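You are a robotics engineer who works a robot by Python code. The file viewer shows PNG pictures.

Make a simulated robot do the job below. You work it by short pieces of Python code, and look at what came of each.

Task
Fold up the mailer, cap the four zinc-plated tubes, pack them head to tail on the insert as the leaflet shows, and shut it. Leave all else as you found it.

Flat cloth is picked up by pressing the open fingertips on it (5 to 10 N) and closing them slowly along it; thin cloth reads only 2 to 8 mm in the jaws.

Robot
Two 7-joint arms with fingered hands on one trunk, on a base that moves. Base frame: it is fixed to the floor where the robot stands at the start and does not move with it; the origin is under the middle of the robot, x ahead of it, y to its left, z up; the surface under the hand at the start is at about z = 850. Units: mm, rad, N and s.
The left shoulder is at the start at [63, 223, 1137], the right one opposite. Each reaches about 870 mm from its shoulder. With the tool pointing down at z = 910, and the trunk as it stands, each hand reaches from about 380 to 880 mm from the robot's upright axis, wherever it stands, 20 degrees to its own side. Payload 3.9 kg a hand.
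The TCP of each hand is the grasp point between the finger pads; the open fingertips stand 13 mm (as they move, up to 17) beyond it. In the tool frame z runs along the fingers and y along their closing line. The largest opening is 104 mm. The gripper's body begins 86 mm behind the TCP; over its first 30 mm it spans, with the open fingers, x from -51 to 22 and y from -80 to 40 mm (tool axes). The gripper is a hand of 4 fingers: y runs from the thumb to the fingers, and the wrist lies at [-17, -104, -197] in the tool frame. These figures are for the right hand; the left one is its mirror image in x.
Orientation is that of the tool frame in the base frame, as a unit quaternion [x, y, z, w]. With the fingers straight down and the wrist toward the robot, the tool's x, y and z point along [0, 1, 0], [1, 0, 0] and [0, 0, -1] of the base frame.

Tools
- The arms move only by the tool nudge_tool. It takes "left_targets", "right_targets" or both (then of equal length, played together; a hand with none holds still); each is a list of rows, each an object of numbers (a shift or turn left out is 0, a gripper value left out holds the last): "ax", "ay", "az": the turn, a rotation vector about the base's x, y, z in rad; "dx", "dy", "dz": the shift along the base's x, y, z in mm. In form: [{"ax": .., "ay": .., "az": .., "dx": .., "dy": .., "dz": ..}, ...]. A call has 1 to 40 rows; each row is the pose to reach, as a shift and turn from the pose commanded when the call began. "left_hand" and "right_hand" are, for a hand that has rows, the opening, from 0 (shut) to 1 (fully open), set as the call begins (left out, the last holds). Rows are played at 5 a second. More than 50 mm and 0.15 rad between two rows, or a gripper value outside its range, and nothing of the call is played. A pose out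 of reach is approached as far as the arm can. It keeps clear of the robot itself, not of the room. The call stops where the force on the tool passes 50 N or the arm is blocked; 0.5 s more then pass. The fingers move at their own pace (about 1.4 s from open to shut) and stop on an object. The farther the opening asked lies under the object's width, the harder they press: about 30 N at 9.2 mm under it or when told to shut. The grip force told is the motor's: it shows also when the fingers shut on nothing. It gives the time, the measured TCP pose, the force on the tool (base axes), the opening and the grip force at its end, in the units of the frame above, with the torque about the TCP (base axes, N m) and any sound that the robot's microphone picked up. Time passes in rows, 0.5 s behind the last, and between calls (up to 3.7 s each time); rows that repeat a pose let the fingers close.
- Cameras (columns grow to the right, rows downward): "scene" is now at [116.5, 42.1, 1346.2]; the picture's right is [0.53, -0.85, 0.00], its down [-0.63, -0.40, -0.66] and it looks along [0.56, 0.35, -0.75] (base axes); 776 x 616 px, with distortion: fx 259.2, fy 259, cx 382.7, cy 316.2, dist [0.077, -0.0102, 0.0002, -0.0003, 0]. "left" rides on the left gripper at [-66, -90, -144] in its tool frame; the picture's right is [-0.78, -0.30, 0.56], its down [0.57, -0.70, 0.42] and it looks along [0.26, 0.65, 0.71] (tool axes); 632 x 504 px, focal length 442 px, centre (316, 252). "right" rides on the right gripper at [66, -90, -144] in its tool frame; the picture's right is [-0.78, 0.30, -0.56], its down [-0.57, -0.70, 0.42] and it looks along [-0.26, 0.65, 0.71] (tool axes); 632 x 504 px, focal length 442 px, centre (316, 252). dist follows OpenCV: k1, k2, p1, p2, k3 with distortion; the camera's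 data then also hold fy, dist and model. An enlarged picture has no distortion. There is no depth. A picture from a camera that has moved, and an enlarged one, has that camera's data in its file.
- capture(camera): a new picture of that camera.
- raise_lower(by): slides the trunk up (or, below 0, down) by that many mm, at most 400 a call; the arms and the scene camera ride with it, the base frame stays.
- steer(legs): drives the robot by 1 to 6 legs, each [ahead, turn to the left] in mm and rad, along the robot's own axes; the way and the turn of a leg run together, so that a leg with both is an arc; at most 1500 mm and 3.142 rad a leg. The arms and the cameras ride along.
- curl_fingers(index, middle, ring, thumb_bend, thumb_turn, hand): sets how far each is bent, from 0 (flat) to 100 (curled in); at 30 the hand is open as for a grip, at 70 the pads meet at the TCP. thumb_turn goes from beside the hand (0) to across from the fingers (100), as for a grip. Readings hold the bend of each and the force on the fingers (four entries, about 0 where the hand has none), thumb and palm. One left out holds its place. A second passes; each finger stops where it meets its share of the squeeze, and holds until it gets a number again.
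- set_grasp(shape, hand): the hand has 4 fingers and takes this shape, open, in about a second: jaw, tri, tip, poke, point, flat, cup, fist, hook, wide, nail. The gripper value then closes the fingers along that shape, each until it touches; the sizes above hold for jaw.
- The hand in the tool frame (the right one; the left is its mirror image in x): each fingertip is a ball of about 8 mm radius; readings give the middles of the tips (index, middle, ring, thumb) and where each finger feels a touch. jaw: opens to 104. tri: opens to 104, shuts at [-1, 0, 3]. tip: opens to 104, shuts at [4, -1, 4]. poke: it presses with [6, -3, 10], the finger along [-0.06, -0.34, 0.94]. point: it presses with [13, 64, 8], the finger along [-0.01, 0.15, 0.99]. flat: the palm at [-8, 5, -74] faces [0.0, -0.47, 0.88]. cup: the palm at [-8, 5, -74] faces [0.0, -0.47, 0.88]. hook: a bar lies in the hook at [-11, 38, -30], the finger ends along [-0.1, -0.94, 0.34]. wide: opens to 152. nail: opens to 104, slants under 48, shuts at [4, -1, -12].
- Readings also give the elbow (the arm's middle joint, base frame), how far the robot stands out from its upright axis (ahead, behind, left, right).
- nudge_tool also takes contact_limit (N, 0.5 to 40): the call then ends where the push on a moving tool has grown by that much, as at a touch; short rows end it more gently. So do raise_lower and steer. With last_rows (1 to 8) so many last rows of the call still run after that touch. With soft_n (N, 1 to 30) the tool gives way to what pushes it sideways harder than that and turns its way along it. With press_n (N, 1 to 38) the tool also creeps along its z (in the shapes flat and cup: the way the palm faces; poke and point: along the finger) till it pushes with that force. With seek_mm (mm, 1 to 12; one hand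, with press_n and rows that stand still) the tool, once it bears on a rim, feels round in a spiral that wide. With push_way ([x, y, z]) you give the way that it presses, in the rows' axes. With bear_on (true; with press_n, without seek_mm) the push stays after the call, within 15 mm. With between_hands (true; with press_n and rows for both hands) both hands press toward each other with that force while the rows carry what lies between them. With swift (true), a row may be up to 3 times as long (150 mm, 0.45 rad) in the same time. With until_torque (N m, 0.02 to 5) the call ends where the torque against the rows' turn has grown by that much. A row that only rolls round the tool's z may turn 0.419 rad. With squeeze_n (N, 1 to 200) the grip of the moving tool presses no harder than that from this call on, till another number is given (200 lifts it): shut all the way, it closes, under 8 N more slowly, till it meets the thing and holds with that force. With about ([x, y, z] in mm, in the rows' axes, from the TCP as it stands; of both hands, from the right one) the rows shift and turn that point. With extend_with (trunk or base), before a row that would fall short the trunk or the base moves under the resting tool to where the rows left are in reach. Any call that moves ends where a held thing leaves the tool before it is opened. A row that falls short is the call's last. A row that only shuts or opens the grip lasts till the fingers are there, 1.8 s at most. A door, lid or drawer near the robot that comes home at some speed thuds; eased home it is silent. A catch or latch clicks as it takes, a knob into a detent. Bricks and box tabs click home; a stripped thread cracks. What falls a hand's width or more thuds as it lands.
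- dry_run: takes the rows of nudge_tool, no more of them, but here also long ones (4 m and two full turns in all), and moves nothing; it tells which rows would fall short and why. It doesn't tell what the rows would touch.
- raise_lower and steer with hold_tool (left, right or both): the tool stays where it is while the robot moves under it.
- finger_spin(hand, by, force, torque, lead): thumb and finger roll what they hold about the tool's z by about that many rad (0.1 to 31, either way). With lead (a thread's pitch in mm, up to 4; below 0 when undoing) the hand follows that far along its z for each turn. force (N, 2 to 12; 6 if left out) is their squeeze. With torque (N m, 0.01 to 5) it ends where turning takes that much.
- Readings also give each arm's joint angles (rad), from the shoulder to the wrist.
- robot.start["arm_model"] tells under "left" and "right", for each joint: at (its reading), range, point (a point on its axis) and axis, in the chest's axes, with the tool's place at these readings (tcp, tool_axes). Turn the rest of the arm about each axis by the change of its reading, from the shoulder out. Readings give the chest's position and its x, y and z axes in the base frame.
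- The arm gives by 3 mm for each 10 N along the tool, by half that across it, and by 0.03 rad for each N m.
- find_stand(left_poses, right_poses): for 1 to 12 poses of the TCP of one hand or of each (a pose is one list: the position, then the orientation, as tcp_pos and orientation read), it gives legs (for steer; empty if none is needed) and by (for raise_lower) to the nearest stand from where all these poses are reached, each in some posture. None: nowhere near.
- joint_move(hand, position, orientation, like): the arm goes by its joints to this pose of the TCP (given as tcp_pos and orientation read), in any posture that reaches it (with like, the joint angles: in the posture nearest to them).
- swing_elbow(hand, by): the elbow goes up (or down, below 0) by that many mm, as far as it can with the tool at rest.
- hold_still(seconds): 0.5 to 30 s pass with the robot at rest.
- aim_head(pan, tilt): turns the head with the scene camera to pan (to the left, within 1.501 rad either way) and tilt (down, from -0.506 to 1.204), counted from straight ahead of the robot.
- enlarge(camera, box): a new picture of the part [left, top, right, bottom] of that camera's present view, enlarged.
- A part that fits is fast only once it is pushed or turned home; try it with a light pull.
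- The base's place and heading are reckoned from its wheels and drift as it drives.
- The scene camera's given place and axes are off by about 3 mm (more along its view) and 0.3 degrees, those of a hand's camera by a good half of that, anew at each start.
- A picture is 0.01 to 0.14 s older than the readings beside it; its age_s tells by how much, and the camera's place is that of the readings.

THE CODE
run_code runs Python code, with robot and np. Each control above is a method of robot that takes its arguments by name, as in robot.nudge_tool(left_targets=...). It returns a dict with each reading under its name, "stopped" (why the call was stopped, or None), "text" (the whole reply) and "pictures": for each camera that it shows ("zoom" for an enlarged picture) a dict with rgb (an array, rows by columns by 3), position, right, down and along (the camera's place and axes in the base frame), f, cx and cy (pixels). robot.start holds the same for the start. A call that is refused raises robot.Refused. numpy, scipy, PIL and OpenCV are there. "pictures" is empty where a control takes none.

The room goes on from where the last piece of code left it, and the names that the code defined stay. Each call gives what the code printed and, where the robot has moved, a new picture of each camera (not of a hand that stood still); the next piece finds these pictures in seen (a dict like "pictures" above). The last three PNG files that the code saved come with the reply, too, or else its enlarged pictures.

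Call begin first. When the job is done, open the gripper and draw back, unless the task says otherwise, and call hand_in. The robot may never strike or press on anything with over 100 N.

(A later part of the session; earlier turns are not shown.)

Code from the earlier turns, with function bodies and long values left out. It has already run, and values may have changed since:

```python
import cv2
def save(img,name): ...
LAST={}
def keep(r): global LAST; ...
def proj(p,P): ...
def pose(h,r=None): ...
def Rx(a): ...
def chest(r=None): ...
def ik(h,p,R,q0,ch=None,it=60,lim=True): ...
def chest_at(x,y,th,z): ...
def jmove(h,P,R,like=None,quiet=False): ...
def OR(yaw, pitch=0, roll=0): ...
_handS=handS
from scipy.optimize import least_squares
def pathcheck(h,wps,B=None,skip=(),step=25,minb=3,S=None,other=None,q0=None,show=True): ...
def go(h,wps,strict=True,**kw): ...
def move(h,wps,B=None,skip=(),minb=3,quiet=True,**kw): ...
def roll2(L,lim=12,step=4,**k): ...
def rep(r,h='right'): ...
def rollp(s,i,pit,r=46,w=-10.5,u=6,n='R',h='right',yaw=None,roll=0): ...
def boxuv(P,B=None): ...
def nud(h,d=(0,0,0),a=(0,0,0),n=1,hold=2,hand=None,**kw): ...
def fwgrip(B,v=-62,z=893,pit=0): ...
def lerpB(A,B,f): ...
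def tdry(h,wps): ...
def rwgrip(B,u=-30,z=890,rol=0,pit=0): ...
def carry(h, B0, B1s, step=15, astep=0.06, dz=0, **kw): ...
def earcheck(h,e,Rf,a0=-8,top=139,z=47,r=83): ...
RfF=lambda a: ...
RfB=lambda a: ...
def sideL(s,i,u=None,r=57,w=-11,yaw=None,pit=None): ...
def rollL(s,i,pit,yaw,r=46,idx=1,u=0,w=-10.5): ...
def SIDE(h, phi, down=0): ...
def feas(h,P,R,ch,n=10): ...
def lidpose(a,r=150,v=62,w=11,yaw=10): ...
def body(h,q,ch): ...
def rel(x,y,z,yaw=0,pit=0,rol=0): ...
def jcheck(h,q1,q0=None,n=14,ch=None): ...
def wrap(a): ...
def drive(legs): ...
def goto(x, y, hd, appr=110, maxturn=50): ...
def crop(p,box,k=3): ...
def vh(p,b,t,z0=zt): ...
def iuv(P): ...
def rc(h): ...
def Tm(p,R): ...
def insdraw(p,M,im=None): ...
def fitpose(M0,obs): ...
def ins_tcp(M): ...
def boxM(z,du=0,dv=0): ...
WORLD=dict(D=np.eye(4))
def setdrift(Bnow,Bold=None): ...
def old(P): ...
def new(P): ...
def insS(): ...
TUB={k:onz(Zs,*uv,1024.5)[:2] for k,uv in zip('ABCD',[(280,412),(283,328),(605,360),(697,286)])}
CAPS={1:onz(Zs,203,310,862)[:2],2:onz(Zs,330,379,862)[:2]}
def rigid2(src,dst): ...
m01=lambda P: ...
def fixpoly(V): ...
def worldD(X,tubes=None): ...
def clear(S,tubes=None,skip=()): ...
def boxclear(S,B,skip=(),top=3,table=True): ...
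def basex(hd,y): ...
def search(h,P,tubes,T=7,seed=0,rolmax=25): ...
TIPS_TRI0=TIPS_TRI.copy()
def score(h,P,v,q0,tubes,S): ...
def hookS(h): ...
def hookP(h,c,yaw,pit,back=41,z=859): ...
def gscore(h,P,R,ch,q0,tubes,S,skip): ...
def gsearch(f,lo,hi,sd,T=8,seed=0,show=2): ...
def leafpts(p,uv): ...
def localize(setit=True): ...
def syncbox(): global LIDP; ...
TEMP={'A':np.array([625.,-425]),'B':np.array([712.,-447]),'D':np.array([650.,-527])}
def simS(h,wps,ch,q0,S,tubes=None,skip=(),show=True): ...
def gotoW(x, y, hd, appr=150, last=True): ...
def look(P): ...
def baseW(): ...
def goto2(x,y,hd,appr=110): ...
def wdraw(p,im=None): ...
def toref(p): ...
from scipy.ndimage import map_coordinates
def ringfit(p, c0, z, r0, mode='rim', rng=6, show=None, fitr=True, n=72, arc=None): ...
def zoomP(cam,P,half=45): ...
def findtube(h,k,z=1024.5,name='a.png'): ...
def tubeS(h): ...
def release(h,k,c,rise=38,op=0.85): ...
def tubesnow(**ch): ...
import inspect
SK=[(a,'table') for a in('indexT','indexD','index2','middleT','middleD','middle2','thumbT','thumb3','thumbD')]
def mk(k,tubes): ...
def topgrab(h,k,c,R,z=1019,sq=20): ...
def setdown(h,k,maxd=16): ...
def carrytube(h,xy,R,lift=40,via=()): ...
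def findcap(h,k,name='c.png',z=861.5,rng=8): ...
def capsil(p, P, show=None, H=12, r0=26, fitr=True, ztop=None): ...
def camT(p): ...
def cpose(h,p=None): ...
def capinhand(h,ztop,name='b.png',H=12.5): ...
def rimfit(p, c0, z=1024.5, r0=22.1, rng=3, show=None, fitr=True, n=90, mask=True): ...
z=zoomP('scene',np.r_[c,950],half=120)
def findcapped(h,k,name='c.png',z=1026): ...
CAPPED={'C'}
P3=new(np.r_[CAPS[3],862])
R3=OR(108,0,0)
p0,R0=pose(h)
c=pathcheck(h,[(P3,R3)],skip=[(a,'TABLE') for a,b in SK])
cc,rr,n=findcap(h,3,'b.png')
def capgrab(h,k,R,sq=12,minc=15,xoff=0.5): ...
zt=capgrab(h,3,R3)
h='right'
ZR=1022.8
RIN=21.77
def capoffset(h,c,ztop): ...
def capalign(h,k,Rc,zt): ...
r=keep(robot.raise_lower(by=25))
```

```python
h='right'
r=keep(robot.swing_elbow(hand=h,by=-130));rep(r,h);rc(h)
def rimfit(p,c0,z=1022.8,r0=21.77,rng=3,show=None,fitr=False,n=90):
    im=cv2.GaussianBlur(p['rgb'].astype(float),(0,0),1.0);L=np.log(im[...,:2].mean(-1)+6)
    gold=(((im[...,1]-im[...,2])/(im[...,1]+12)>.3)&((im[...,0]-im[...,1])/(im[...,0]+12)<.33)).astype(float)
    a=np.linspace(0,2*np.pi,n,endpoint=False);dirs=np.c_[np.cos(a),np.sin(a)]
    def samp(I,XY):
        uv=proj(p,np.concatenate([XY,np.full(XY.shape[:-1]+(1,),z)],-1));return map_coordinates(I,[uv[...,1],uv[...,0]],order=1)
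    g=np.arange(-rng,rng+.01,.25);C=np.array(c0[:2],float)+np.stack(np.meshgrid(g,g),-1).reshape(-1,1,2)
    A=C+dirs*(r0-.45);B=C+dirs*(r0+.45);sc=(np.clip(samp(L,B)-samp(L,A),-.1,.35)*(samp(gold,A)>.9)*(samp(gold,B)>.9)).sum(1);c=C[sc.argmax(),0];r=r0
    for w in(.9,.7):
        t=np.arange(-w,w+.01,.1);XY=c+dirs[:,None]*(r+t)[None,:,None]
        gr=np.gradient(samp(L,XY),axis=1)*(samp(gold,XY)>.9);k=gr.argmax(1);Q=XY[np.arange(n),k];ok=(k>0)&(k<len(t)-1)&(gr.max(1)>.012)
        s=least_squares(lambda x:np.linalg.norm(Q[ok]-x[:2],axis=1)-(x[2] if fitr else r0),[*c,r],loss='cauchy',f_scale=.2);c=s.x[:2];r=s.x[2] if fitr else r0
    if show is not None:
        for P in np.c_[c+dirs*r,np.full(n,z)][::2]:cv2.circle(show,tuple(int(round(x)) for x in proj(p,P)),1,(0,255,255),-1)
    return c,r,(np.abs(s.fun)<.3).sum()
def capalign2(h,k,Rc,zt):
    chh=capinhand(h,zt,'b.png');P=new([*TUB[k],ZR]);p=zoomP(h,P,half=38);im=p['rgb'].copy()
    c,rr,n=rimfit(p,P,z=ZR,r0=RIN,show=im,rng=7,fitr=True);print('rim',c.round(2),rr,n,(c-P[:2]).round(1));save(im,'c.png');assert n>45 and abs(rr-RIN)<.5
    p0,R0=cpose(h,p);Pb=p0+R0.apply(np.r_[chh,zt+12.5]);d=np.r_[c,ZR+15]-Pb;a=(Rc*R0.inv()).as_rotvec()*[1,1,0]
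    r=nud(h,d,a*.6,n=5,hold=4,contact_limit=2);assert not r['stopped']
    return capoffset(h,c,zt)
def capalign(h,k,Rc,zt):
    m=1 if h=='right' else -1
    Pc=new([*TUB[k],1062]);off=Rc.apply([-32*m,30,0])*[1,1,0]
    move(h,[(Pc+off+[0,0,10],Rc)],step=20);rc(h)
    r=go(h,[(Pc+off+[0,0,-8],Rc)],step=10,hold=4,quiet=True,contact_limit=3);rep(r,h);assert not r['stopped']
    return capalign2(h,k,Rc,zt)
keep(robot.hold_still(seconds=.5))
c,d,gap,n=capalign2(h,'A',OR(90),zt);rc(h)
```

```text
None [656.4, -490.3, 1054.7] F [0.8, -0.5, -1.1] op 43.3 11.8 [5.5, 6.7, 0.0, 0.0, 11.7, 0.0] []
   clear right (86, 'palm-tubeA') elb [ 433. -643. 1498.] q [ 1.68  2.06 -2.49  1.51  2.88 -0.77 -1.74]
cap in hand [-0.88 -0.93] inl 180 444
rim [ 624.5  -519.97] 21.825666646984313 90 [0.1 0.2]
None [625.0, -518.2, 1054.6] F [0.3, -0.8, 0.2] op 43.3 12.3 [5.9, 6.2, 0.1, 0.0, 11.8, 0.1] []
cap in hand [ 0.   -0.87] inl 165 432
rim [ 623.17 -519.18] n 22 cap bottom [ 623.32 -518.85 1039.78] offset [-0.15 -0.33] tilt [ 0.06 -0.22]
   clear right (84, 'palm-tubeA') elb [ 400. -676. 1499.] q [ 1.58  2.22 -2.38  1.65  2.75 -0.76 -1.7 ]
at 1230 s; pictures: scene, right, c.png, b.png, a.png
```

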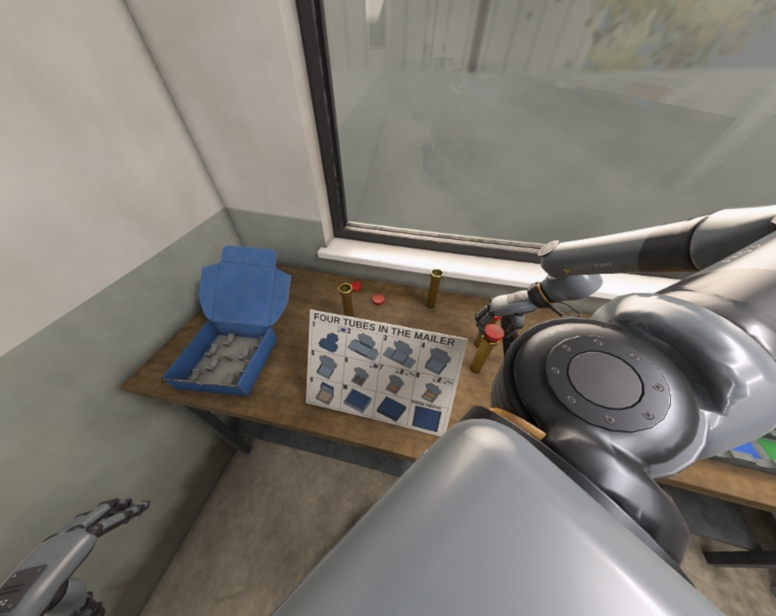

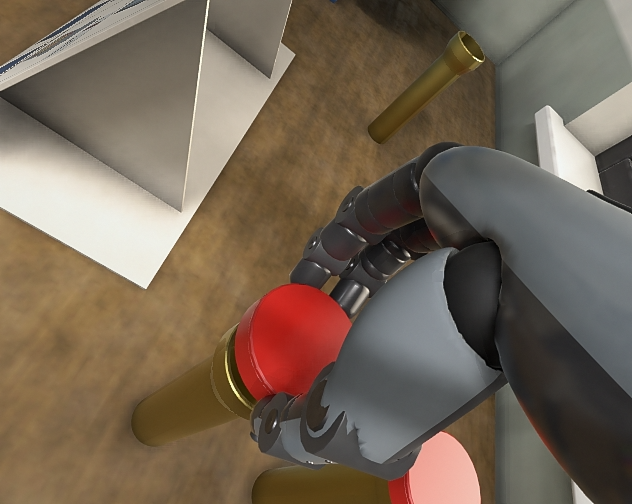

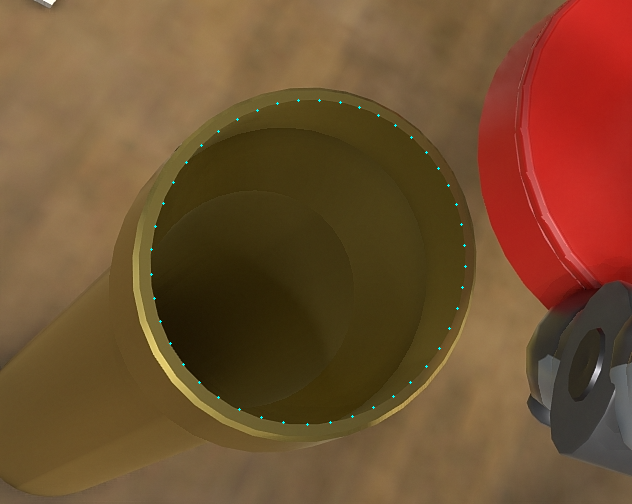

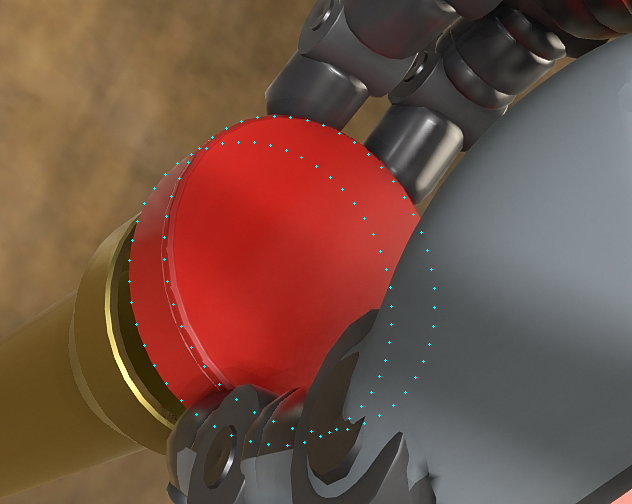

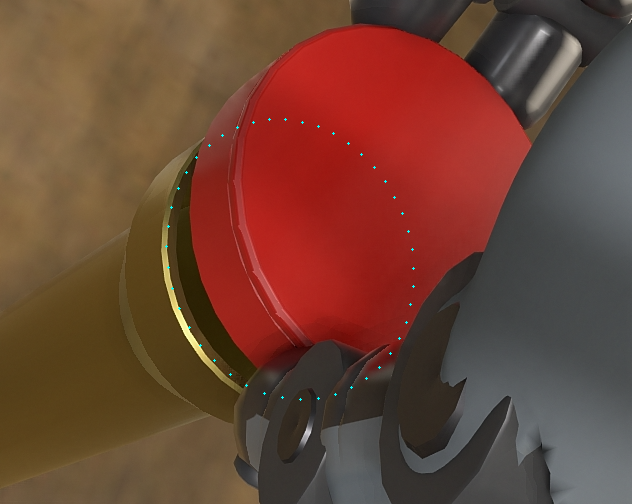

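```python
h='right'
def cappress(h,zt,d=(0,0),gap=15):
    r=nud(h,(d[0],d[1],-(gap-4)),n=4,hold=1,contact_limit=2)
    if not r['stopped']:r=nud(h,(0,0,-18),n=18,hold=1,contact_limit=2)
    snap='heard' in r
    for i in range(16):
        z=(cpose(h)[0][2]+LAST[h+'_tcp_pos'][2])/2-zt
        r=nud(h,(0,0,-1.2),n=2,hold=3);F=r[h+'_mean force'];print('   ',F,'captop %.1f'%z,r[h+'_torque']);snap=snap or 'heard' in r
        if snap and F[2]>6.5:break
        if not snap and F[2]>(5.5 if z>1029 else 11):print('STUCK');break
        if abs(F[0])>3 or abs(F[1])>3:print('SIDE');break
    return snap,F
snap,F=cappress(h,zt,(0.4,0),gap)
z=zoomP('scene',np.r_[c,1025],half=70);save(z['rgb'],'a.png');print(snap)
```

```text
None [625.7, -519.2, 1039.4] F [-0.6, 0.2, 0.3] op 43.3 11.9 [5.2, 6.3, 0.0, 0.0, 11.1, 0.1] []
None [623.4, -518.1, 1030.3] F [-0.2, -0.2, -0.1] op 42.6 12.0 [5.7, 6.5, 0.0, 0.0, 11.7, 0.1] []
   EXTRA [('right hand out of reach, approached as far as the arm can', 'row 13 (row 13: joint 3, 5 at its end (1 is at the shoulder); short by 4.0 mm and 0.0 rad)')]
None [623.4, -518.0, 1030.4] F [-0.3, 0.1, -0.2] op 42.6 11.6 [5.6, 6.5, 0.1, 0.0, 11.5, 0.0] []
    [0.75, 0.04, -0.4] captop 1027.5 [0.01, 0.02, 0.0]
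None [623.1, -519.9, 1029.8] F [-0.5, 0.5, 0.0] op 42.6 12.2 [5.7, 6.5, 0.0, 0.0, 11.5, 0.0] []
    [0.3, -0.03, -0.14] captop 1027.6 [0.02, 0.01, 0.01]
None [621.2, -518.6, 1028.2] F [0.5, -0.1, -0.1] op 42.6 12.3 [5.5, 6.5, 0.1, 0.0, 11.5, 0.0] []
    [0.19, 0.32, 0.22] captop 1027.1 [-0.02, -0.03, 0.02]
None [621.4, -518.7, 1028.0] F [0.8, 0.1, 1.0] op 42.5 11.9 [6.3, 6.1, 0.1, 0.1, 11.8, 0.1] []
   EXTRA [('right hand out of reach, approached as far as the arm can', 'row 2 (row 2: joint 3, 5 at its end (1 is at the shoulder); short by 3.0 mm and 0.0 rad)')]
Traceback (most recent call last):
  File "code248", line 13, in <module>
    snap,F=cappress(h,zt,(0.4,0),gap)
           ~~~~~~~~^^^^^^^^^^^^^^^^^^
  File "code248", line 8, in cappress
    r=nud(h,(0,0,-1.2),n=2,hold=3);F=r[h+'_mean force'];print('   ',F,'captop %.1f'%z,r[h+'_torque']);snap=snap or 'heard' in r
                                     ~^^^^^^^^^^^^^^^^^
KeyError: 'right_mean force'
at 1238 s; pictures: scene, right
```

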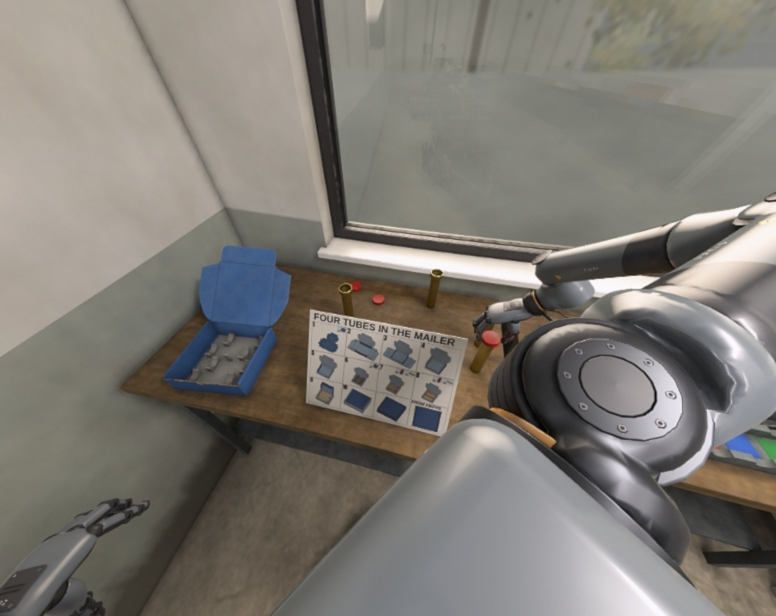

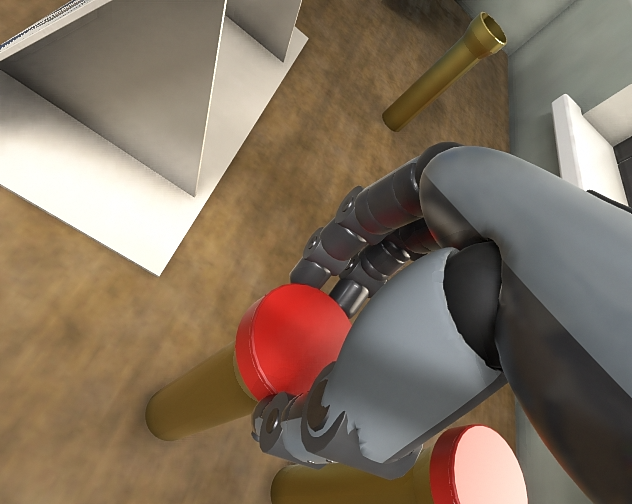

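```python
h='right';rc(h)
r=keep(robot.raise_lower(by=-1.5));rep(r,h)
r=nud(h,(2,0,1.5),n=2,hold=2);print(cpose(h)[0])
for i in range(8):
    r=keep(robot.raise_lower(by=-1.5));rep(r,h);hd=r.get('heard');r=keep(robot.hold_still(seconds=.5));F=r[h+'_mean force'];print('    ',F,cpose(h)[0].round(1),hd,r.get('heard'))
    if F[2]>7:break
z=zoomP('scene',np.r_[c,1025],half=70);save(z['rgb'],'a.png')
```

```text
clear right (58, 'palm-tubeA') elb [ 415. -664. 1493.] q [ 1.68  2.14 -2.56  1.59  2.85 -0.71 -1.8 ]
None [622.6, -518.7, 1028.0] F [0.9, -0.5, 1.3] op 42.4 11.9 [6.4, 6.3, 0.0, 0.1, 11.8, 0.1] []
None [623.5, -518.8, 1028.1] F [0.1, -0.2, 0.0] op 42.3 12.4 [6.3, 6.1, 0.1, 0.0, 11.8, 0.0] []
[ 623.8333151  -519.36202897 1028.78468138]
None [623.8, -518.8, 1026.5] F [0.2, 0.1, 1.5] op 42.3 12.5 [6.3, 6.2, 0.0, 0.0, 11.8, 0.0] []
     [0.32, 0.66, 1.25] [ 624.4 -519.3 1027.8] None None
None [623.8, -518.5, 1026.0] F [0.8, 0.1, 3.7] op 42.5 12.4 [5.3, 7.2, 0.1, 0.0, 11.2, 0.0] [('heard', 'snap')]
     [0.77, 0.8, 3.49] [ 623.2 -518.3 1026.2] snap None
None [624.0, -518.1, 1026.7] F [1.0, -0.2, 6.8] op 42.7 12.1 [5.2, 7.2, 0.1, 0.0, 11.9, 0.0] []
     [1.24, 0.3, 7.67] [ 623.7 -518.3 1026.8] None None
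at 1243 s; pictures: scene, left, a.png
```

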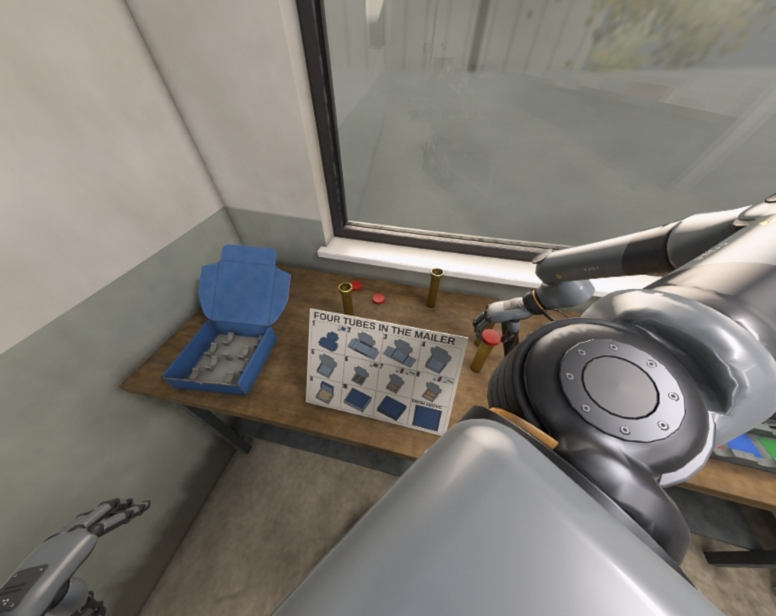

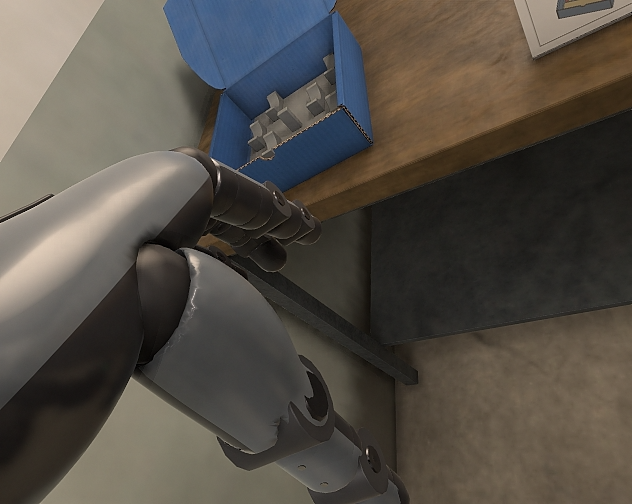

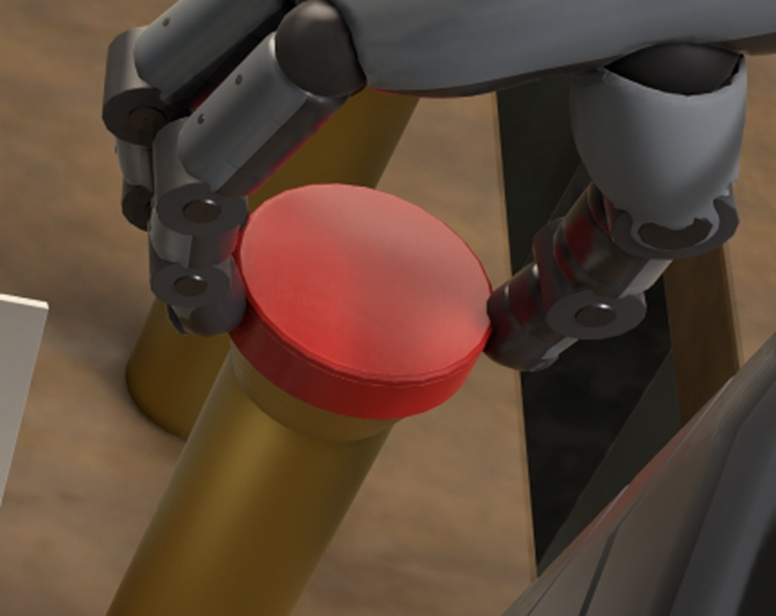

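```python
h='right'
r=keep(robot.raise_lower(by=9));r=keep(robot.hold_still(seconds=.6));rep(r,h);print(r[h+'_mean force'])
for i in range(6):
    r=keep(robot.raise_lower(by=-1.5));r=keep(robot.hold_still(seconds=.5));F=r[h+'_mean force'];print(F,r[h+'_tcp_pos'])
    if F[2]>-1.5:break
r=nud(h,hand=0.85,hold=7)
r=keep(robot.raise_lower(by=38));rep(r,h);rc(h);keep(robot.hold_still(seconds=.5))
findcapped(h,'A',z=1024.5);CAPPED.add('A')
```

```text
None [625.0, -518.7, 1032.3] F [-0.4, 0.2, -3.3] op 42.0 12.1 [5.1, 6.3, 0.0, 0.0, 10.8, 0.1] []
[-0.32, 0.46, -2.9]
[-0.18, -0.09, -3.23] [624.7, -519.4, 1029.7]
[-0.06, -0.11, -2.84] [623.3, -520.2, 1029.0]
[-0.18, -0.1, -3.14] [624.5, -519.1, 1027.0]
[0.27, 0.18, 0.25] [624.6, -519.8, 1027.4]
None [624.9, -519.7, 1027.0] F [0.0, 0.0, 0.5] op 87.9 0.0 [0.0, 0.1, 0.0, 0.0, 0.1, 0.0] []
None [624.5, -518.8, 1064.5] F [0.6, 1.0, 0.3] op 87.9 0.0 [0.0, 0.1, 0.0, 0.0, 0.0, 0.0] []
   clear right (96, 'palm-tubeA') elb [ 412. -661. 1529.] q [ 1.68  2.14 -2.56  1.58  2.86 -0.72 -1.81]
capped A [ 624.6 -522.7] r 26.39 inl 64 moved [ 0.2 -2.5]
at 1255 s; pictures: scene, right, left, c.png
```

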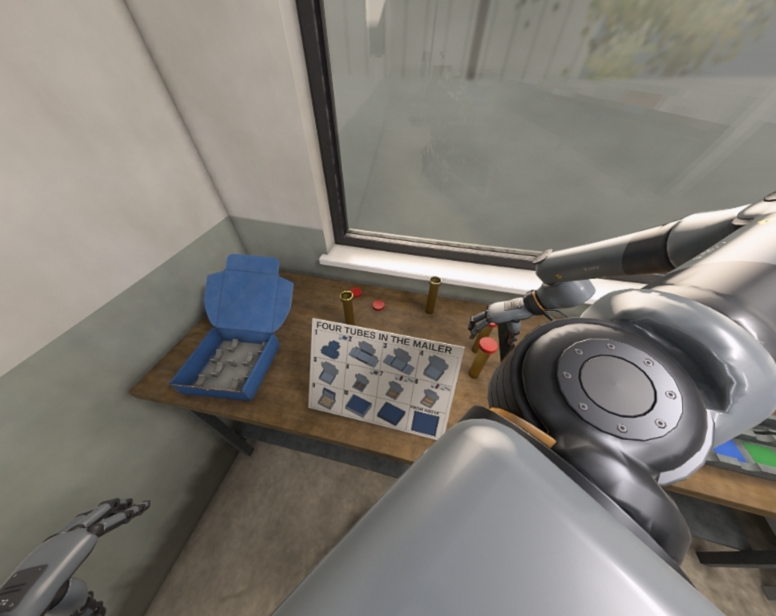

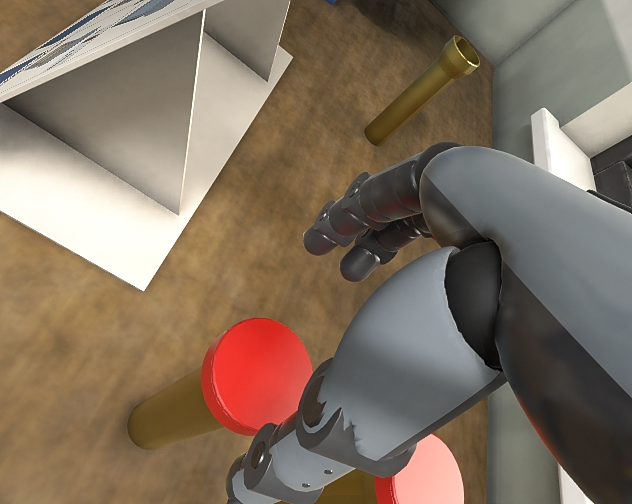

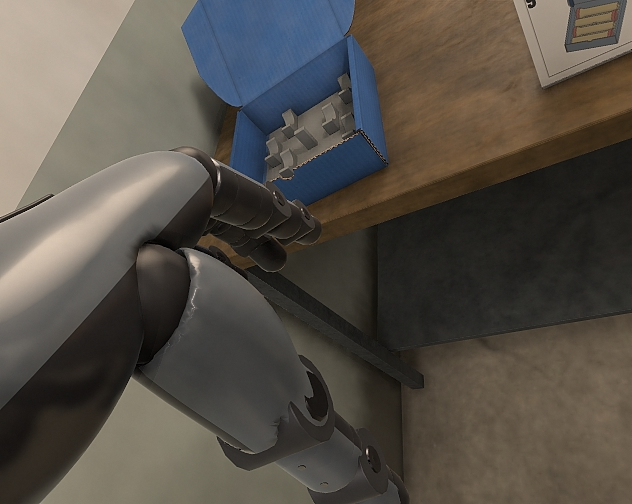

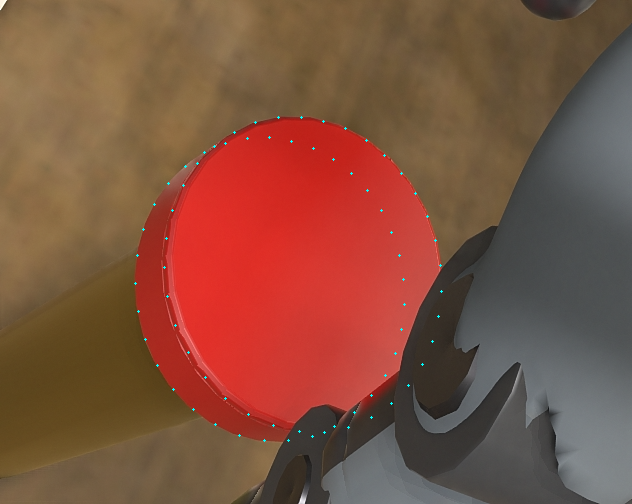

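```python
h='right'
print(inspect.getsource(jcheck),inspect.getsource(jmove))
p0,R0=pose(h)
w=[(p0+[0,0,60],None),(np.array([660,-400,1180.]),OR(85))]
pathcheck(h,w);print(tdry(h,w))
```

```text
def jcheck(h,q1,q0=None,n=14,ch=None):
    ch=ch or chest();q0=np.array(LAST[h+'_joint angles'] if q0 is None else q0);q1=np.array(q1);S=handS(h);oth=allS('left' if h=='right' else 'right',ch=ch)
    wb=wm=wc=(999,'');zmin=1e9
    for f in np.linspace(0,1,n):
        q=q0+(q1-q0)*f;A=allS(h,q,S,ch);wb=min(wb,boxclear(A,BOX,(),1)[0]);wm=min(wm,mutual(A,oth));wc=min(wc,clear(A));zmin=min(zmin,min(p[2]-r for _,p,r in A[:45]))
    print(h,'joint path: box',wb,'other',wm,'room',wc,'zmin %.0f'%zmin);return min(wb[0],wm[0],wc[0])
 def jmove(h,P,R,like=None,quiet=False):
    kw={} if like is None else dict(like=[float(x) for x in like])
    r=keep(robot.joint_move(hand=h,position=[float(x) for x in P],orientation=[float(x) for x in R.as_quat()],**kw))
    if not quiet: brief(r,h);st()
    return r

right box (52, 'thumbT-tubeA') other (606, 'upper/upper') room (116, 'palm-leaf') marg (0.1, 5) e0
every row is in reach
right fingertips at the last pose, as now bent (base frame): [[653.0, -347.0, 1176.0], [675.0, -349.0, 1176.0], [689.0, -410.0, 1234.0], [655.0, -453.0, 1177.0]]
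at 1255 s; pictures: scene
```

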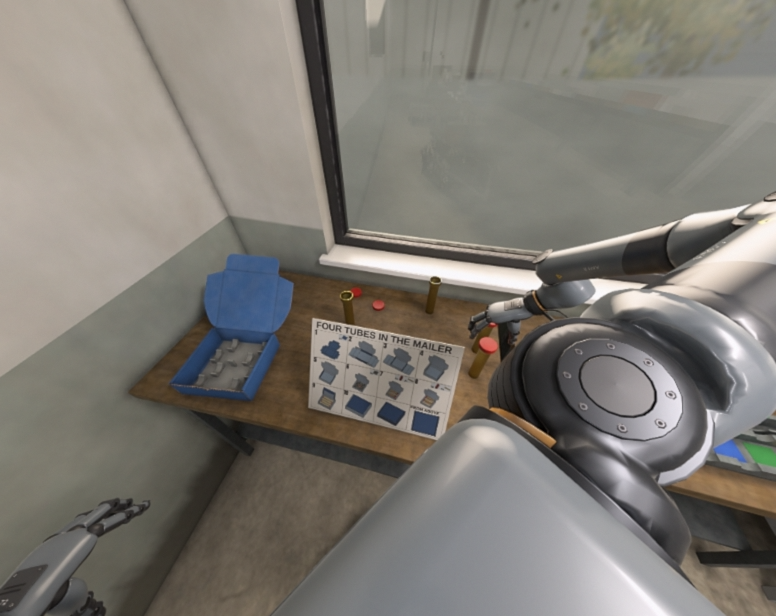

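```python
h='right'
r=go(h,w,step=25,quiet=True);rep(r,h);rc(h)
Pt=np.array([670,-250,1150.]);Rt=OR(85)
q1,e,_=ik(h,Pt,Rt,[0.25,1.25,-0.2,1.4,1.6,-1.0,-0.6]);print(q1.round(2),e);jcheck(h,q1)
w2=[(Pt,Rt)];c=pathcheck(h,w2);print(c['q'].round(2))
```

```text
None [659.3, -399.2, 1180.9] F [-0.3, 0.3, -0.8] op 87.9 0.1 [0.1, 0.1, 0.1, 0.1, 0.0, 0.1] []
   clear right (181, 'palm-leaf') elb [ 409. -658. 1554.] q [ 1.39  2.18 -1.89  1.83  2.48 -0.69 -1.11]
[-0.09  1.39 -0.03  1.74  1.65 -0.89 -0.46] 0.004563137670651289
right joint path: box (108, 'indexT-LEAF') other (605, 'indexD/indexD') room (108, 'indexT-leaf') zmin 1136
right box (137, 'thumbT-LEAF') other (619, 'upper/fore') room (171, 'cam-leaf') marg (0.41, 5) e0
[ 1.38  1.79 -1.85  1.74  2.3  -0.49 -0.75]
at 1257 s; pictures: scene, right
```

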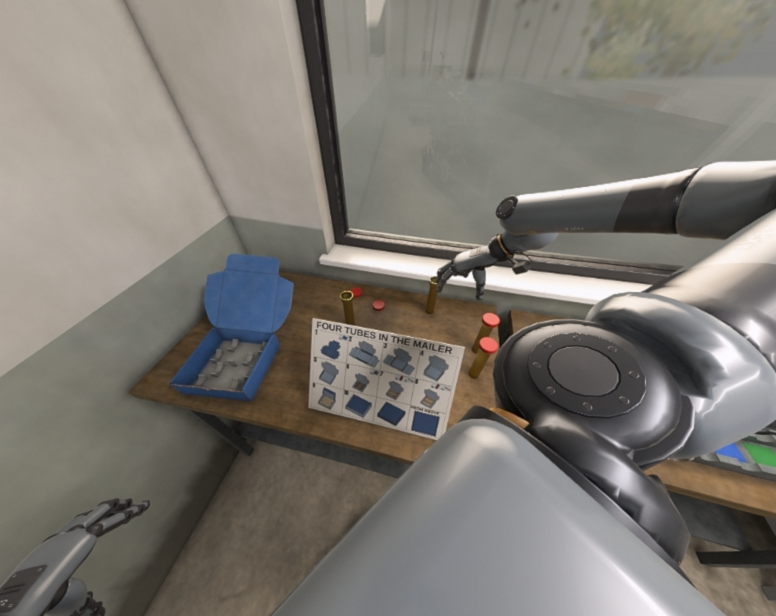

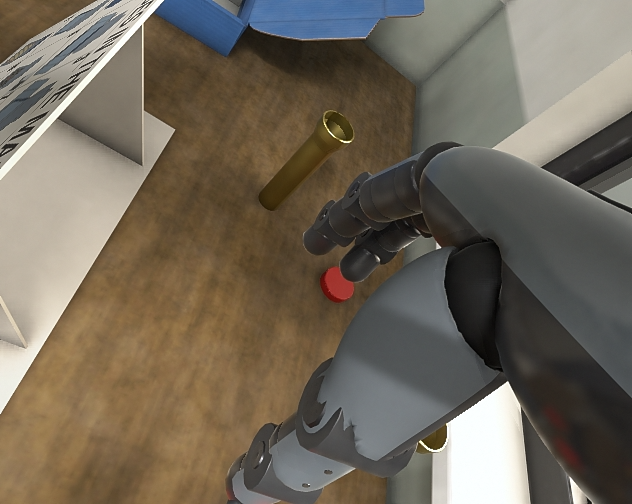

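```python
h='right'
r=jmove(h,Pt,Rt,like=q1,quiet=True);rep(r,h);rc(h)
print(TUB,CAPS)
import contextlib
@contextlib.contextmanager
def refframe():
    D=WORLD['D'].copy();WORLD['D']=np.eye(4)
    try:yield
    finally:WORLD['D']=D
SL=_handS('left',TIPS_TRI0*[-1,1,1],False);SH=hookS('left')
SKH=[(a,'table') for a in('index','middle','ring')]
LAY=dict(A=TUB['A'],C=TUB['C'],D=TUB['D'],B=np.array([720,-290.]))
def task(by,hd,kind,xy,T=3,tubes=LAY,skipt=None,seed=0):
    def f(v,q0):
        ch=chest_at(basex(hd,by),by,hd,v[0])
        if kind=='hook':P,R=hookP('left',xy,v[1],v[2]);return gscore('left',P,R,ch,q0,tubes,SH,SKH)
        if kind=='cap':return gscore('left',np.r_[xy,862],OR(v[1]),ch,q0,tubes,SL,SK)
        return gscore('left',np.r_[xy,1022],OR(v[1]),ch,q0,{k:t for k,t in tubes.items() if k!=skipt},SL,SK)
    if kind=='hook':lo,hi=[1000,-50,10],[1450,30,45]
    else:lo,hi=[1050,-140,0],[1480,70,0.01]
    s,v,q,i=gsearch(f,lo,hi,np.array([50,15,6]),T=T,show=0,seed=seed);print('   ',kind,np.round(xy),'%.0f'%s,v.round(),q.round(2),i)
with refframe():
  for by,hd in((-200,-42),(-120,-55),(-60,-60)):
    print(by,hd,basex(hd,by))
    task(by,hd,'hook',CAPS[1]);task(by,hd,'cap',CAPS[2]);task(by,hd,'cap',np.array([810,-20.]))
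    for k in 'BDAC':task(by,hd,'top',LAY[k],skipt=k,T=2)
    task(by,hd,'top',np.array([560,50.]),T=2)
```

```text
None [669.4, -250.5, 1149.3] F [0.8, 0.3, 0.4] op 87.9 0.0 [0.0, 0.0, 0.0, 0.0, 0.0, 0.0] []
   clear right (171, 'cam-leaf') elb [ 454. -624. 1395.] q [-0.1   1.36 -0.01  1.75  1.61 -0.9  -0.45]
{'B': array([733.10367123, -46.66213481]), 'D': array([ 903.71282926, -338.62745652]), 'A': array([ 647.82725877, -536.91752412]), 'C': array([ 755.71365166, -544.33329531])} {1: array([923.71387741,  -1.56948918]), 2: array([ 873.71396007, -124.18324366])}
-200 -42 2.9339783706252547
    hook [924.  -2.] 23 [1000.   26.   21.] [ 0.44  1.61 -0.66  1.34  0.65 -1.02  1.48] ((23, 'thumb-table'), 74, 0.96, array([ 446.,   83., 1013.]))
    cap [ 874. -124.] 35 [1336.  -22.    0.] [ 0.86  1.03 -1.56  0.6   2.13 -0.32 -0.13] ((35, 'ringP-table'), 198, np.float64(0.45), array([ 486.,  -58., 1247.]))
    cap [810. -20.] 35 [1159.  -42.    0.] [-0.02  1.06  0.38  1.34  1.24 -1.17 -0.43] ((35, 'ringP-table'), 65, 0.84, array([ 394.,   94., 1026.]))
    top [ 720. -290.] 50 [1448. -125.    0.] [ 0.79  0.77 -0.47  0.63  1.62 -1.47 -1.73] ((129, 'indexD-leaf'), 346, np.float64(0.48), array([ 476., -109., 1330.]))
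    top [ 904. -339.] 43 [1256.  -41.    0.] [ 1.19  0.77 -0.55  0.4   1.13 -0.98 -0.25] ((43, 'middleT-sill'), 355, np.float64(0.25), array([ 495., -169., 1231.]))
    top [ 648. -537.] 50 [1343. -127.    0.] [ 1.16  0.35 -0.25  0.49  1.19 -1.49 -1.41] ((56, 'ringD-tubeC'), 462, np.float64(0.34), array([ 443., -257., 1270.]))
    top [ 756. -544.] 50 [1268.  -73.    0.] [ 1.19  0.64 -0.8   0.75  1.36 -1.01 -0.35] ((50, 'fore-leaf'), 383, np.float64(0.6), array([ 480., -203., 1224.]))
    top [560.  50.] 50 [1357.   -6.    0.] [ 0.92 -0.05  1.84  2.21 -0.28 -1.65 -1.2 ] ((55, 'thumb1-leaf'), 100, 0.31, array([ 365., -253., 1175.]))
-120 -55 2.331984947840567
    hook [924.  -2.] 23 [1214.   16.   20.] [-0.06  0.98  0.05  1.07  0.02 -0.74  1.36] ((23, 'indexD-back'), 82, np.float64(0.92), array([ 432.,   77., 1054.]))
    cap [ 874. -124.] 35 [1069.  -16.    0.] [ 0.04  1.26  0.22  1.4   0.92 -1.18  0.5 ] ((35, 'ringP-table'), 68, 0.83, array([472.,  80., 988.]))
    cap [810. -20.] 35 [1286.   10.    0.] [-0.17  1.61 -0.71  1.48  0.65 -0.56  1.82] ((35, 'ringP-table'), 120, 0.96, array([ 465.,  114., 1276.]))
    top [ 720. -290.] 50 [1448. -125.    0.] [ 0.57  0.91 -0.3   0.79  1.64 -1.43 -1.61] ((129, 'indexD-leaf'), 334, 0.58, array([ 489.,  -67., 1319.]))
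    top [ 904. -339.] 43 [1314.  -42.    0.] [ 1.04  0.98 -0.9   0.47  1.49 -0.81 -0.15] ((43, 'middleT-sill'), 347, np.float64(0.32), array([ 510., -136., 1272.]))
    top [ 648. -537.] 50 [1347. -117.    0.] [ 1.22  0.82 -1.26  0.74  2.17 -1.05 -1.16] ((54, 'ringD-tubeC'), 423, np.float64(0.59), array([ 490., -195., 1316.]))
    top [ 756. -544.] 50 [1345.  -58.    0.] [ 1.07  0.78 -1.02  0.77  1.27 -0.76  0.14] ((52, 'thumbD-tubeA'), 395, np.float64(0.62), array([ 486., -185., 1277.]))
    top [560.  50.] 50 [1358.   -8.    0.] [ 1.13  0.17  2.11  2.27 -0.42 -1.59 -1.44] ((56, 'thumb1-leaf'), 101, 0.25, array([ 404., -260., 1236.]))
-60 -60 2.937205583711716
    hook [924.  -2.] 24 [1000.   13.   20.] [ 0.17  2.12 -0.97  1.56  0.82 -0.6   1.9 ] ((24, 'middle1-sill'), 71, 0.44, array([ 461.,  110., 1133.]))
    cap [ 874. -124.] 35 [1211.  -43.    0.] [ 0.06  1.23 -0.04  1.12  1.33 -0.8  -0.13] ((35, 'ringP-table'), 100, np.float64(0.97), array([ 486.,   92., 1116.]))
    cap [810. -20.] 35 [1286.   10.    0.] [-0.19  1.63 -0.7   1.51  0.65 -0.61  1.9 ] ((35, 'ringP-table'), 112, 0.94, array([ 483.,  135., 1281.]))
    top [ 720. -290.] 50 [1448. -125.    0.] [ 0.62  0.9  -0.29  0.69  1.62 -1.4  -1.6 ] ((129, 'indexD-leaf'), 333, np.float64(0.54), array([ 494.,  -62., 1324.]))
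    top [ 904. -339.] 43 [1242.  -42.    0.] [ 1.2   1.03 -1.04  0.39  1.57 -0.89 -0.13] ((43, 'middleT-sill'), 321, np.float64(0.24), array([ 510., -126., 1238.]))
    top [ 648. -537.] 50 [1315. -114.    0.] [ 1.09  0.57 -0.26  0.56  1.21 -1.32 -1.07] ((54, 'ringD-tubeC'), 404, np.float64(0.41), array([ 453., -204., 1246.]))
    top [ 756. -544.] 50 [1209.  -60.    0.] [ 1.44  0.88 -1.45  0.66  1.72 -0.85  0.07] ((53, 'thumbD-tubeA'), 373, np.float64(0.51), array([ 483., -183., 1237.]))
    top [560.  50.] 50 [1452.    0.    0.] [-0.86  0.05  0.41  2.23  0.05 -0.96  0.66] ((51, 'thumb1-leaf'), 95, 0.28, array([ 126.,  175., 1245.]))
at 1261 s; pictures: scene, right
```

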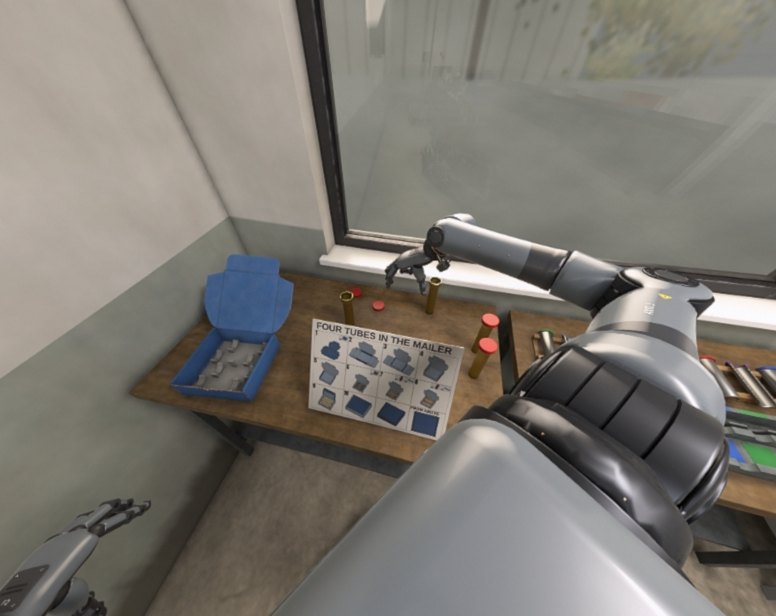

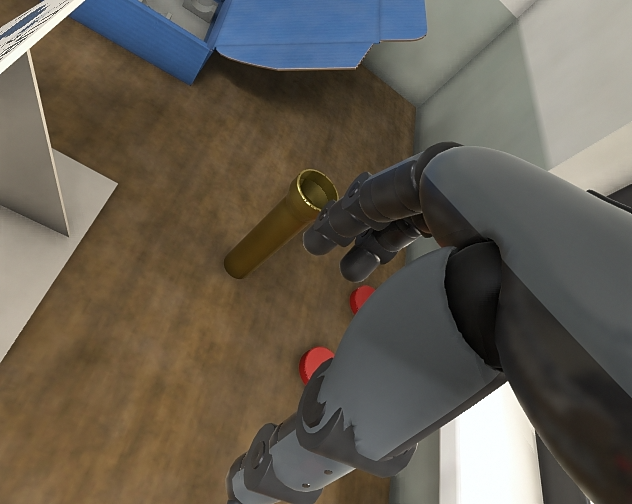

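```python
h='right'
r=keep(robot.raise_lower(by=1385-chest()[0][2]));rc(h)
Pb=new([*TUB['B'],1058])
for yaw in (65,75,85):
    w=[(Pb+[0,0,15],OR(yaw)),(Pb-[0,0,39],OR(yaw))];c=pathcheck(h,w,skip=[('','tubeB')]);print(yaw,c['q'].round(2),tdry(h,w)[:60])
Pd=new([*TUB['D'],1058])
for yaw,rol in ((60,0),(75,0),(75,-6),(45,0)):
    w=[(Pd+[0,0,15],OR(yaw,0,rol)),(Pd-[0,0,39],OR(yaw,0,rol))];c=pathcheck(h,w,skip=[('','tubeD')]);print(yaw,c['q'].round(2),tdry(h,w)[:60])
```

```text
clear right (110, 'cam-leaf') elb [ 453. -628. 1324.] q [-0.1   1.38 -0.01  1.75  1.62 -0.9  -0.45]
right box (66, 'fore-LEAF') other (518, 'upper/fore') room (50, 'palm-tubeB') marg (0.78, 4) e0
65 [ 0.69  0.85 -0.62  1.13  1.01 -0.85  0.09] every row is in reach
right fingertips at the last pose, as 
right box (75, 'fore-LEAF') other (515, 'upper/fore') room (50, 'palm-tubeB') marg (0.79, 4) e0
75 [ 0.73  0.83 -0.59  1.05  1.19 -0.87 -0.22] every row is in reach
right fingertips at the last pose, as 
right box (84, 'fore-LEAF') other (508, 'upper/fore') room (50, 'palm-tubeB') marg (0.8, 4) e0
85 [ 0.8   0.8  -0.56  0.92  1.34 -0.94 -0.54] every row is in reach
right fingertips at the last pose, as 
right box (46, 'middleT-SILL') other (549, 'upper/fore') room (50, 'palm-tubeD') marg (0.32, 4) e7
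60 [ 0.71  1.06 -0.35  0.46  1.59 -0.96 -0.87] right hand would fall short: row 3 (row 3: the arm is stretc
right box (76, 'palm-BACK') other (553, 'upper/fore') room (53, 'palm-tubeD') marg (0.45, 4) e43
75 [ 0.69  1.06 -0.24  0.49  1.59 -1.16 -1.12] right hand would fall short: row 2, 3 (row 2: the arm is str
right box (63, 'palm-BACK') other (553, 'upper/fore') room (51, 'palm-tubeD') marg (0.34, 4) e19
75 [ 0.68  1.06 -0.28  0.5   1.59 -1.05 -1.16] right hand would fall short: row 3 (row 3: the arm is stretc
right box (36, 'middleT-SILL') other (566, 'upper/fore') room (50, 'palm-tubeD') marg (0.76, 4) e0
45 [ 0.48  1.12 -0.32  0.8   1.37 -0.81 -0.32] every row is in reach
right fingertips at the last pose, as
at 1262 s; pictures: scene, right, left
```

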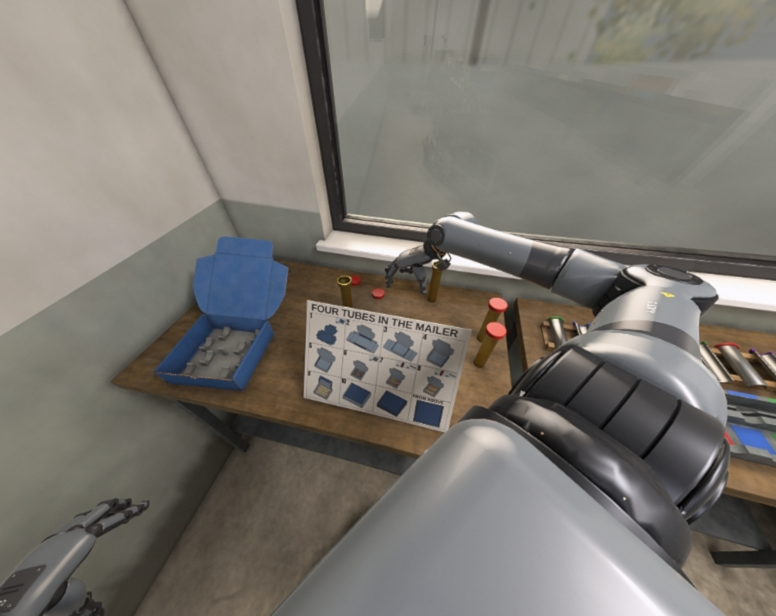

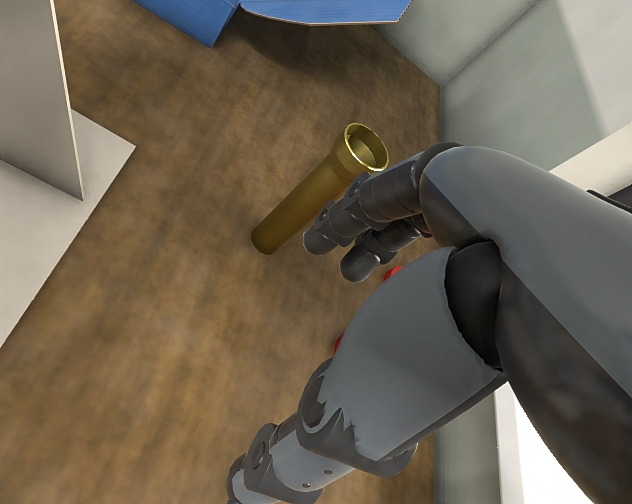

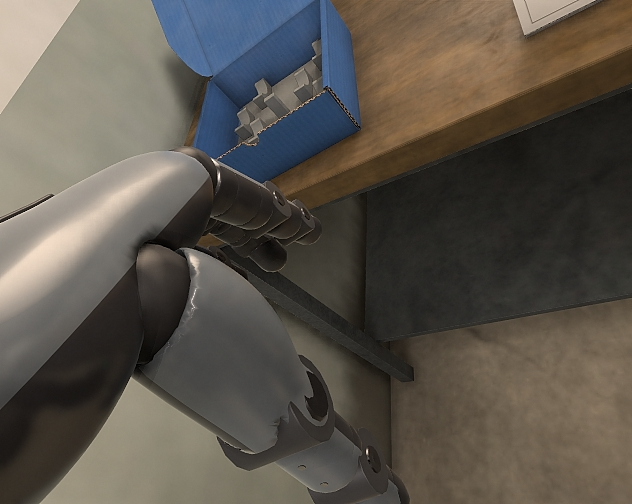

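```python
h='right'
def findtube(h,k,z=1022.8,name='a.png'):
    keep(robot.hold_still(seconds=.5));P=new(np.r_[TUB[k],z]);zz=zoomP(h,P,half=42);im=zz['rgb'].copy();c,r,n=rimfit(zz,P,z=z,show=im,rng=9,fitr=True);save(im,name)
    print('tube',k,c.round(1),'r %.2f inl %d'%(r,n),'moved',(c-P[:2]).round(1))
    if n<35 or abs(r-RIN)>.6:raise Exception('ring')
    TUB[k]=old(np.r_[c,0])[:2];return c
Rb=OR(80)
move(h,[(Pb+[0,0,15],Rb)],step=25,hand=0.85);rc(h)
move(h,[(Pb,Rb)],step=10);rc(h)
c=findtube(h,'B');topgrab(h,'B',c,Rb,z=1018)
TEMP['B']=np.array([700,-290.])
carrytube(h,TEMP['B'],Rb,lift=28)
c=setdown(h,'B');release(h,'B',c);findtube(h,'B')
```

```text
right box (35, 'indexT-tubeB') other (524, 'upper/fore') room (97, 'elbow-leaf') marg (0.8, 4) e0
   clear right (98, 'elbow-leaf') elb [ 478. -408. 1278.] q [ 0.77  0.88 -0.53  1.1   1.26 -1.   -0.31]
right box (30, 'middleT-tubeB') other (520, 'upper/fore') room (89, 'palm-tubeB') marg (1.03, 6) e0
   clear right (89, 'palm-tubeB') elb [ 476. -410. 1272.] q [ 0.76  0.87 -0.53  1.09  1.25 -0.98 -0.32]
tube B [703.3 -32.7] r 21.88 inl 76 moved [ 1.7 -1.6]
right box (92, 'elbow-LEAF') other (519, 'upper/fore') room (84, 'palm-tubeB') marg (1.04, 6) e0
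right box (77, 'fore-LEAF') other (511, 'upper/fore') room (49, 'palm-tubeB') marg (0.95, 4) e0
None [704.0, -33.8, 1018.7] F [0.0, 0.4, -0.6] op 87.9 0.0 [0.1, 0.1, 0.0, 0.1, 0.2, 0.0] []
   clear right (49, 'palm-tubeB') elb [ 467. -401. 1261.] q [ 0.75  0.81 -0.54  1.    1.25 -0.92 -0.4 ]
None [704.0, -33.9, 1018.9] F [-0.4, -0.1, 0.0] op 36.0 20.1 [10.4, 10.2, 0.0, 0.0, 20.0, 0.0] []
[[8.2, 21.2, 4.5], [-9.8, 20.9, 4.7], None, [-0.1, -23.2, 3.2]]
None [703.2, -33.0, 1032.0] F [-0.4, -0.1, -3.2] op 35.4 20.1 [10.2, 9.7, 0.0, 0.1, 19.9, 0.0] []
weight [-0.22, -0.2, -2.9]
right box (70, 'cam-LEAF') other (518, 'upper/fore') room (68, 'cam-leaf') marg (0.76, 4) e0
   clear right (89, 'elbow-leaf') elb [ 471. -409. 1267.] q [ 0.74  0.86 -0.52  1.08  1.24 -0.96 -0.34]
   clear right (82, 'cam-leaf') elb [ 445. -642. 1324.] q [-0.21  1.37 -0.    1.76  1.58 -0.79 -0.41]
None [673.6, -275.6, 1026.3] F [0.5, 0.2, -4.0] op 35.5 19.8 [10.1, 10.5, 0.0, 0.0, 20.2, 0.0] []
   clear right (67, 'cam-leaf') elb [ 444. -637. 1314.] q [-0.18  1.33 -0.06  1.73  1.56 -0.77 -0.43]
stopped in row 6 (right hand): the force on the tool changed by as much as was asked; the commanded pose now lies on the row's line, as far along as the tool got [671.8, -276.5, 1018.6] F [1.5, 0.3, -1.7] op 35.5 19.7 [10.3, 10.6, 0.0, 0.0, 20.6, 0.0] []
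F [0.08, 0.06, -1.31] [672.1, -276.5, 1018.6] [-0.03, 0.01, 0.01]
base of tube [ 671.1 -275.3  849.2]
None [672.1, -276.5, 1018.5] F [0.5, 0.4, 0.0] op 91.0 0.1 [0.0, 0.1, 0.0, 0.0, 0.0, 0.0] []
None [673.6, -275.3, 1056.9] F [-0.1, 0.4, 0.7] op 91.1 0.1 [0.0, 0.1, 0.0, 0.0, 0.1, 0.0] []
   clear right (88, 'palm-tubeB') elb [ 441. -640. 1331.] q [-0.22  1.39  0.01  1.77  1.6  -0.79 -0.4 ]
tube B [ 673. -275.] r 21.79 inl 74 moved [2.  0.3]
at 1286 s; pictures: scene, right, a.png
```

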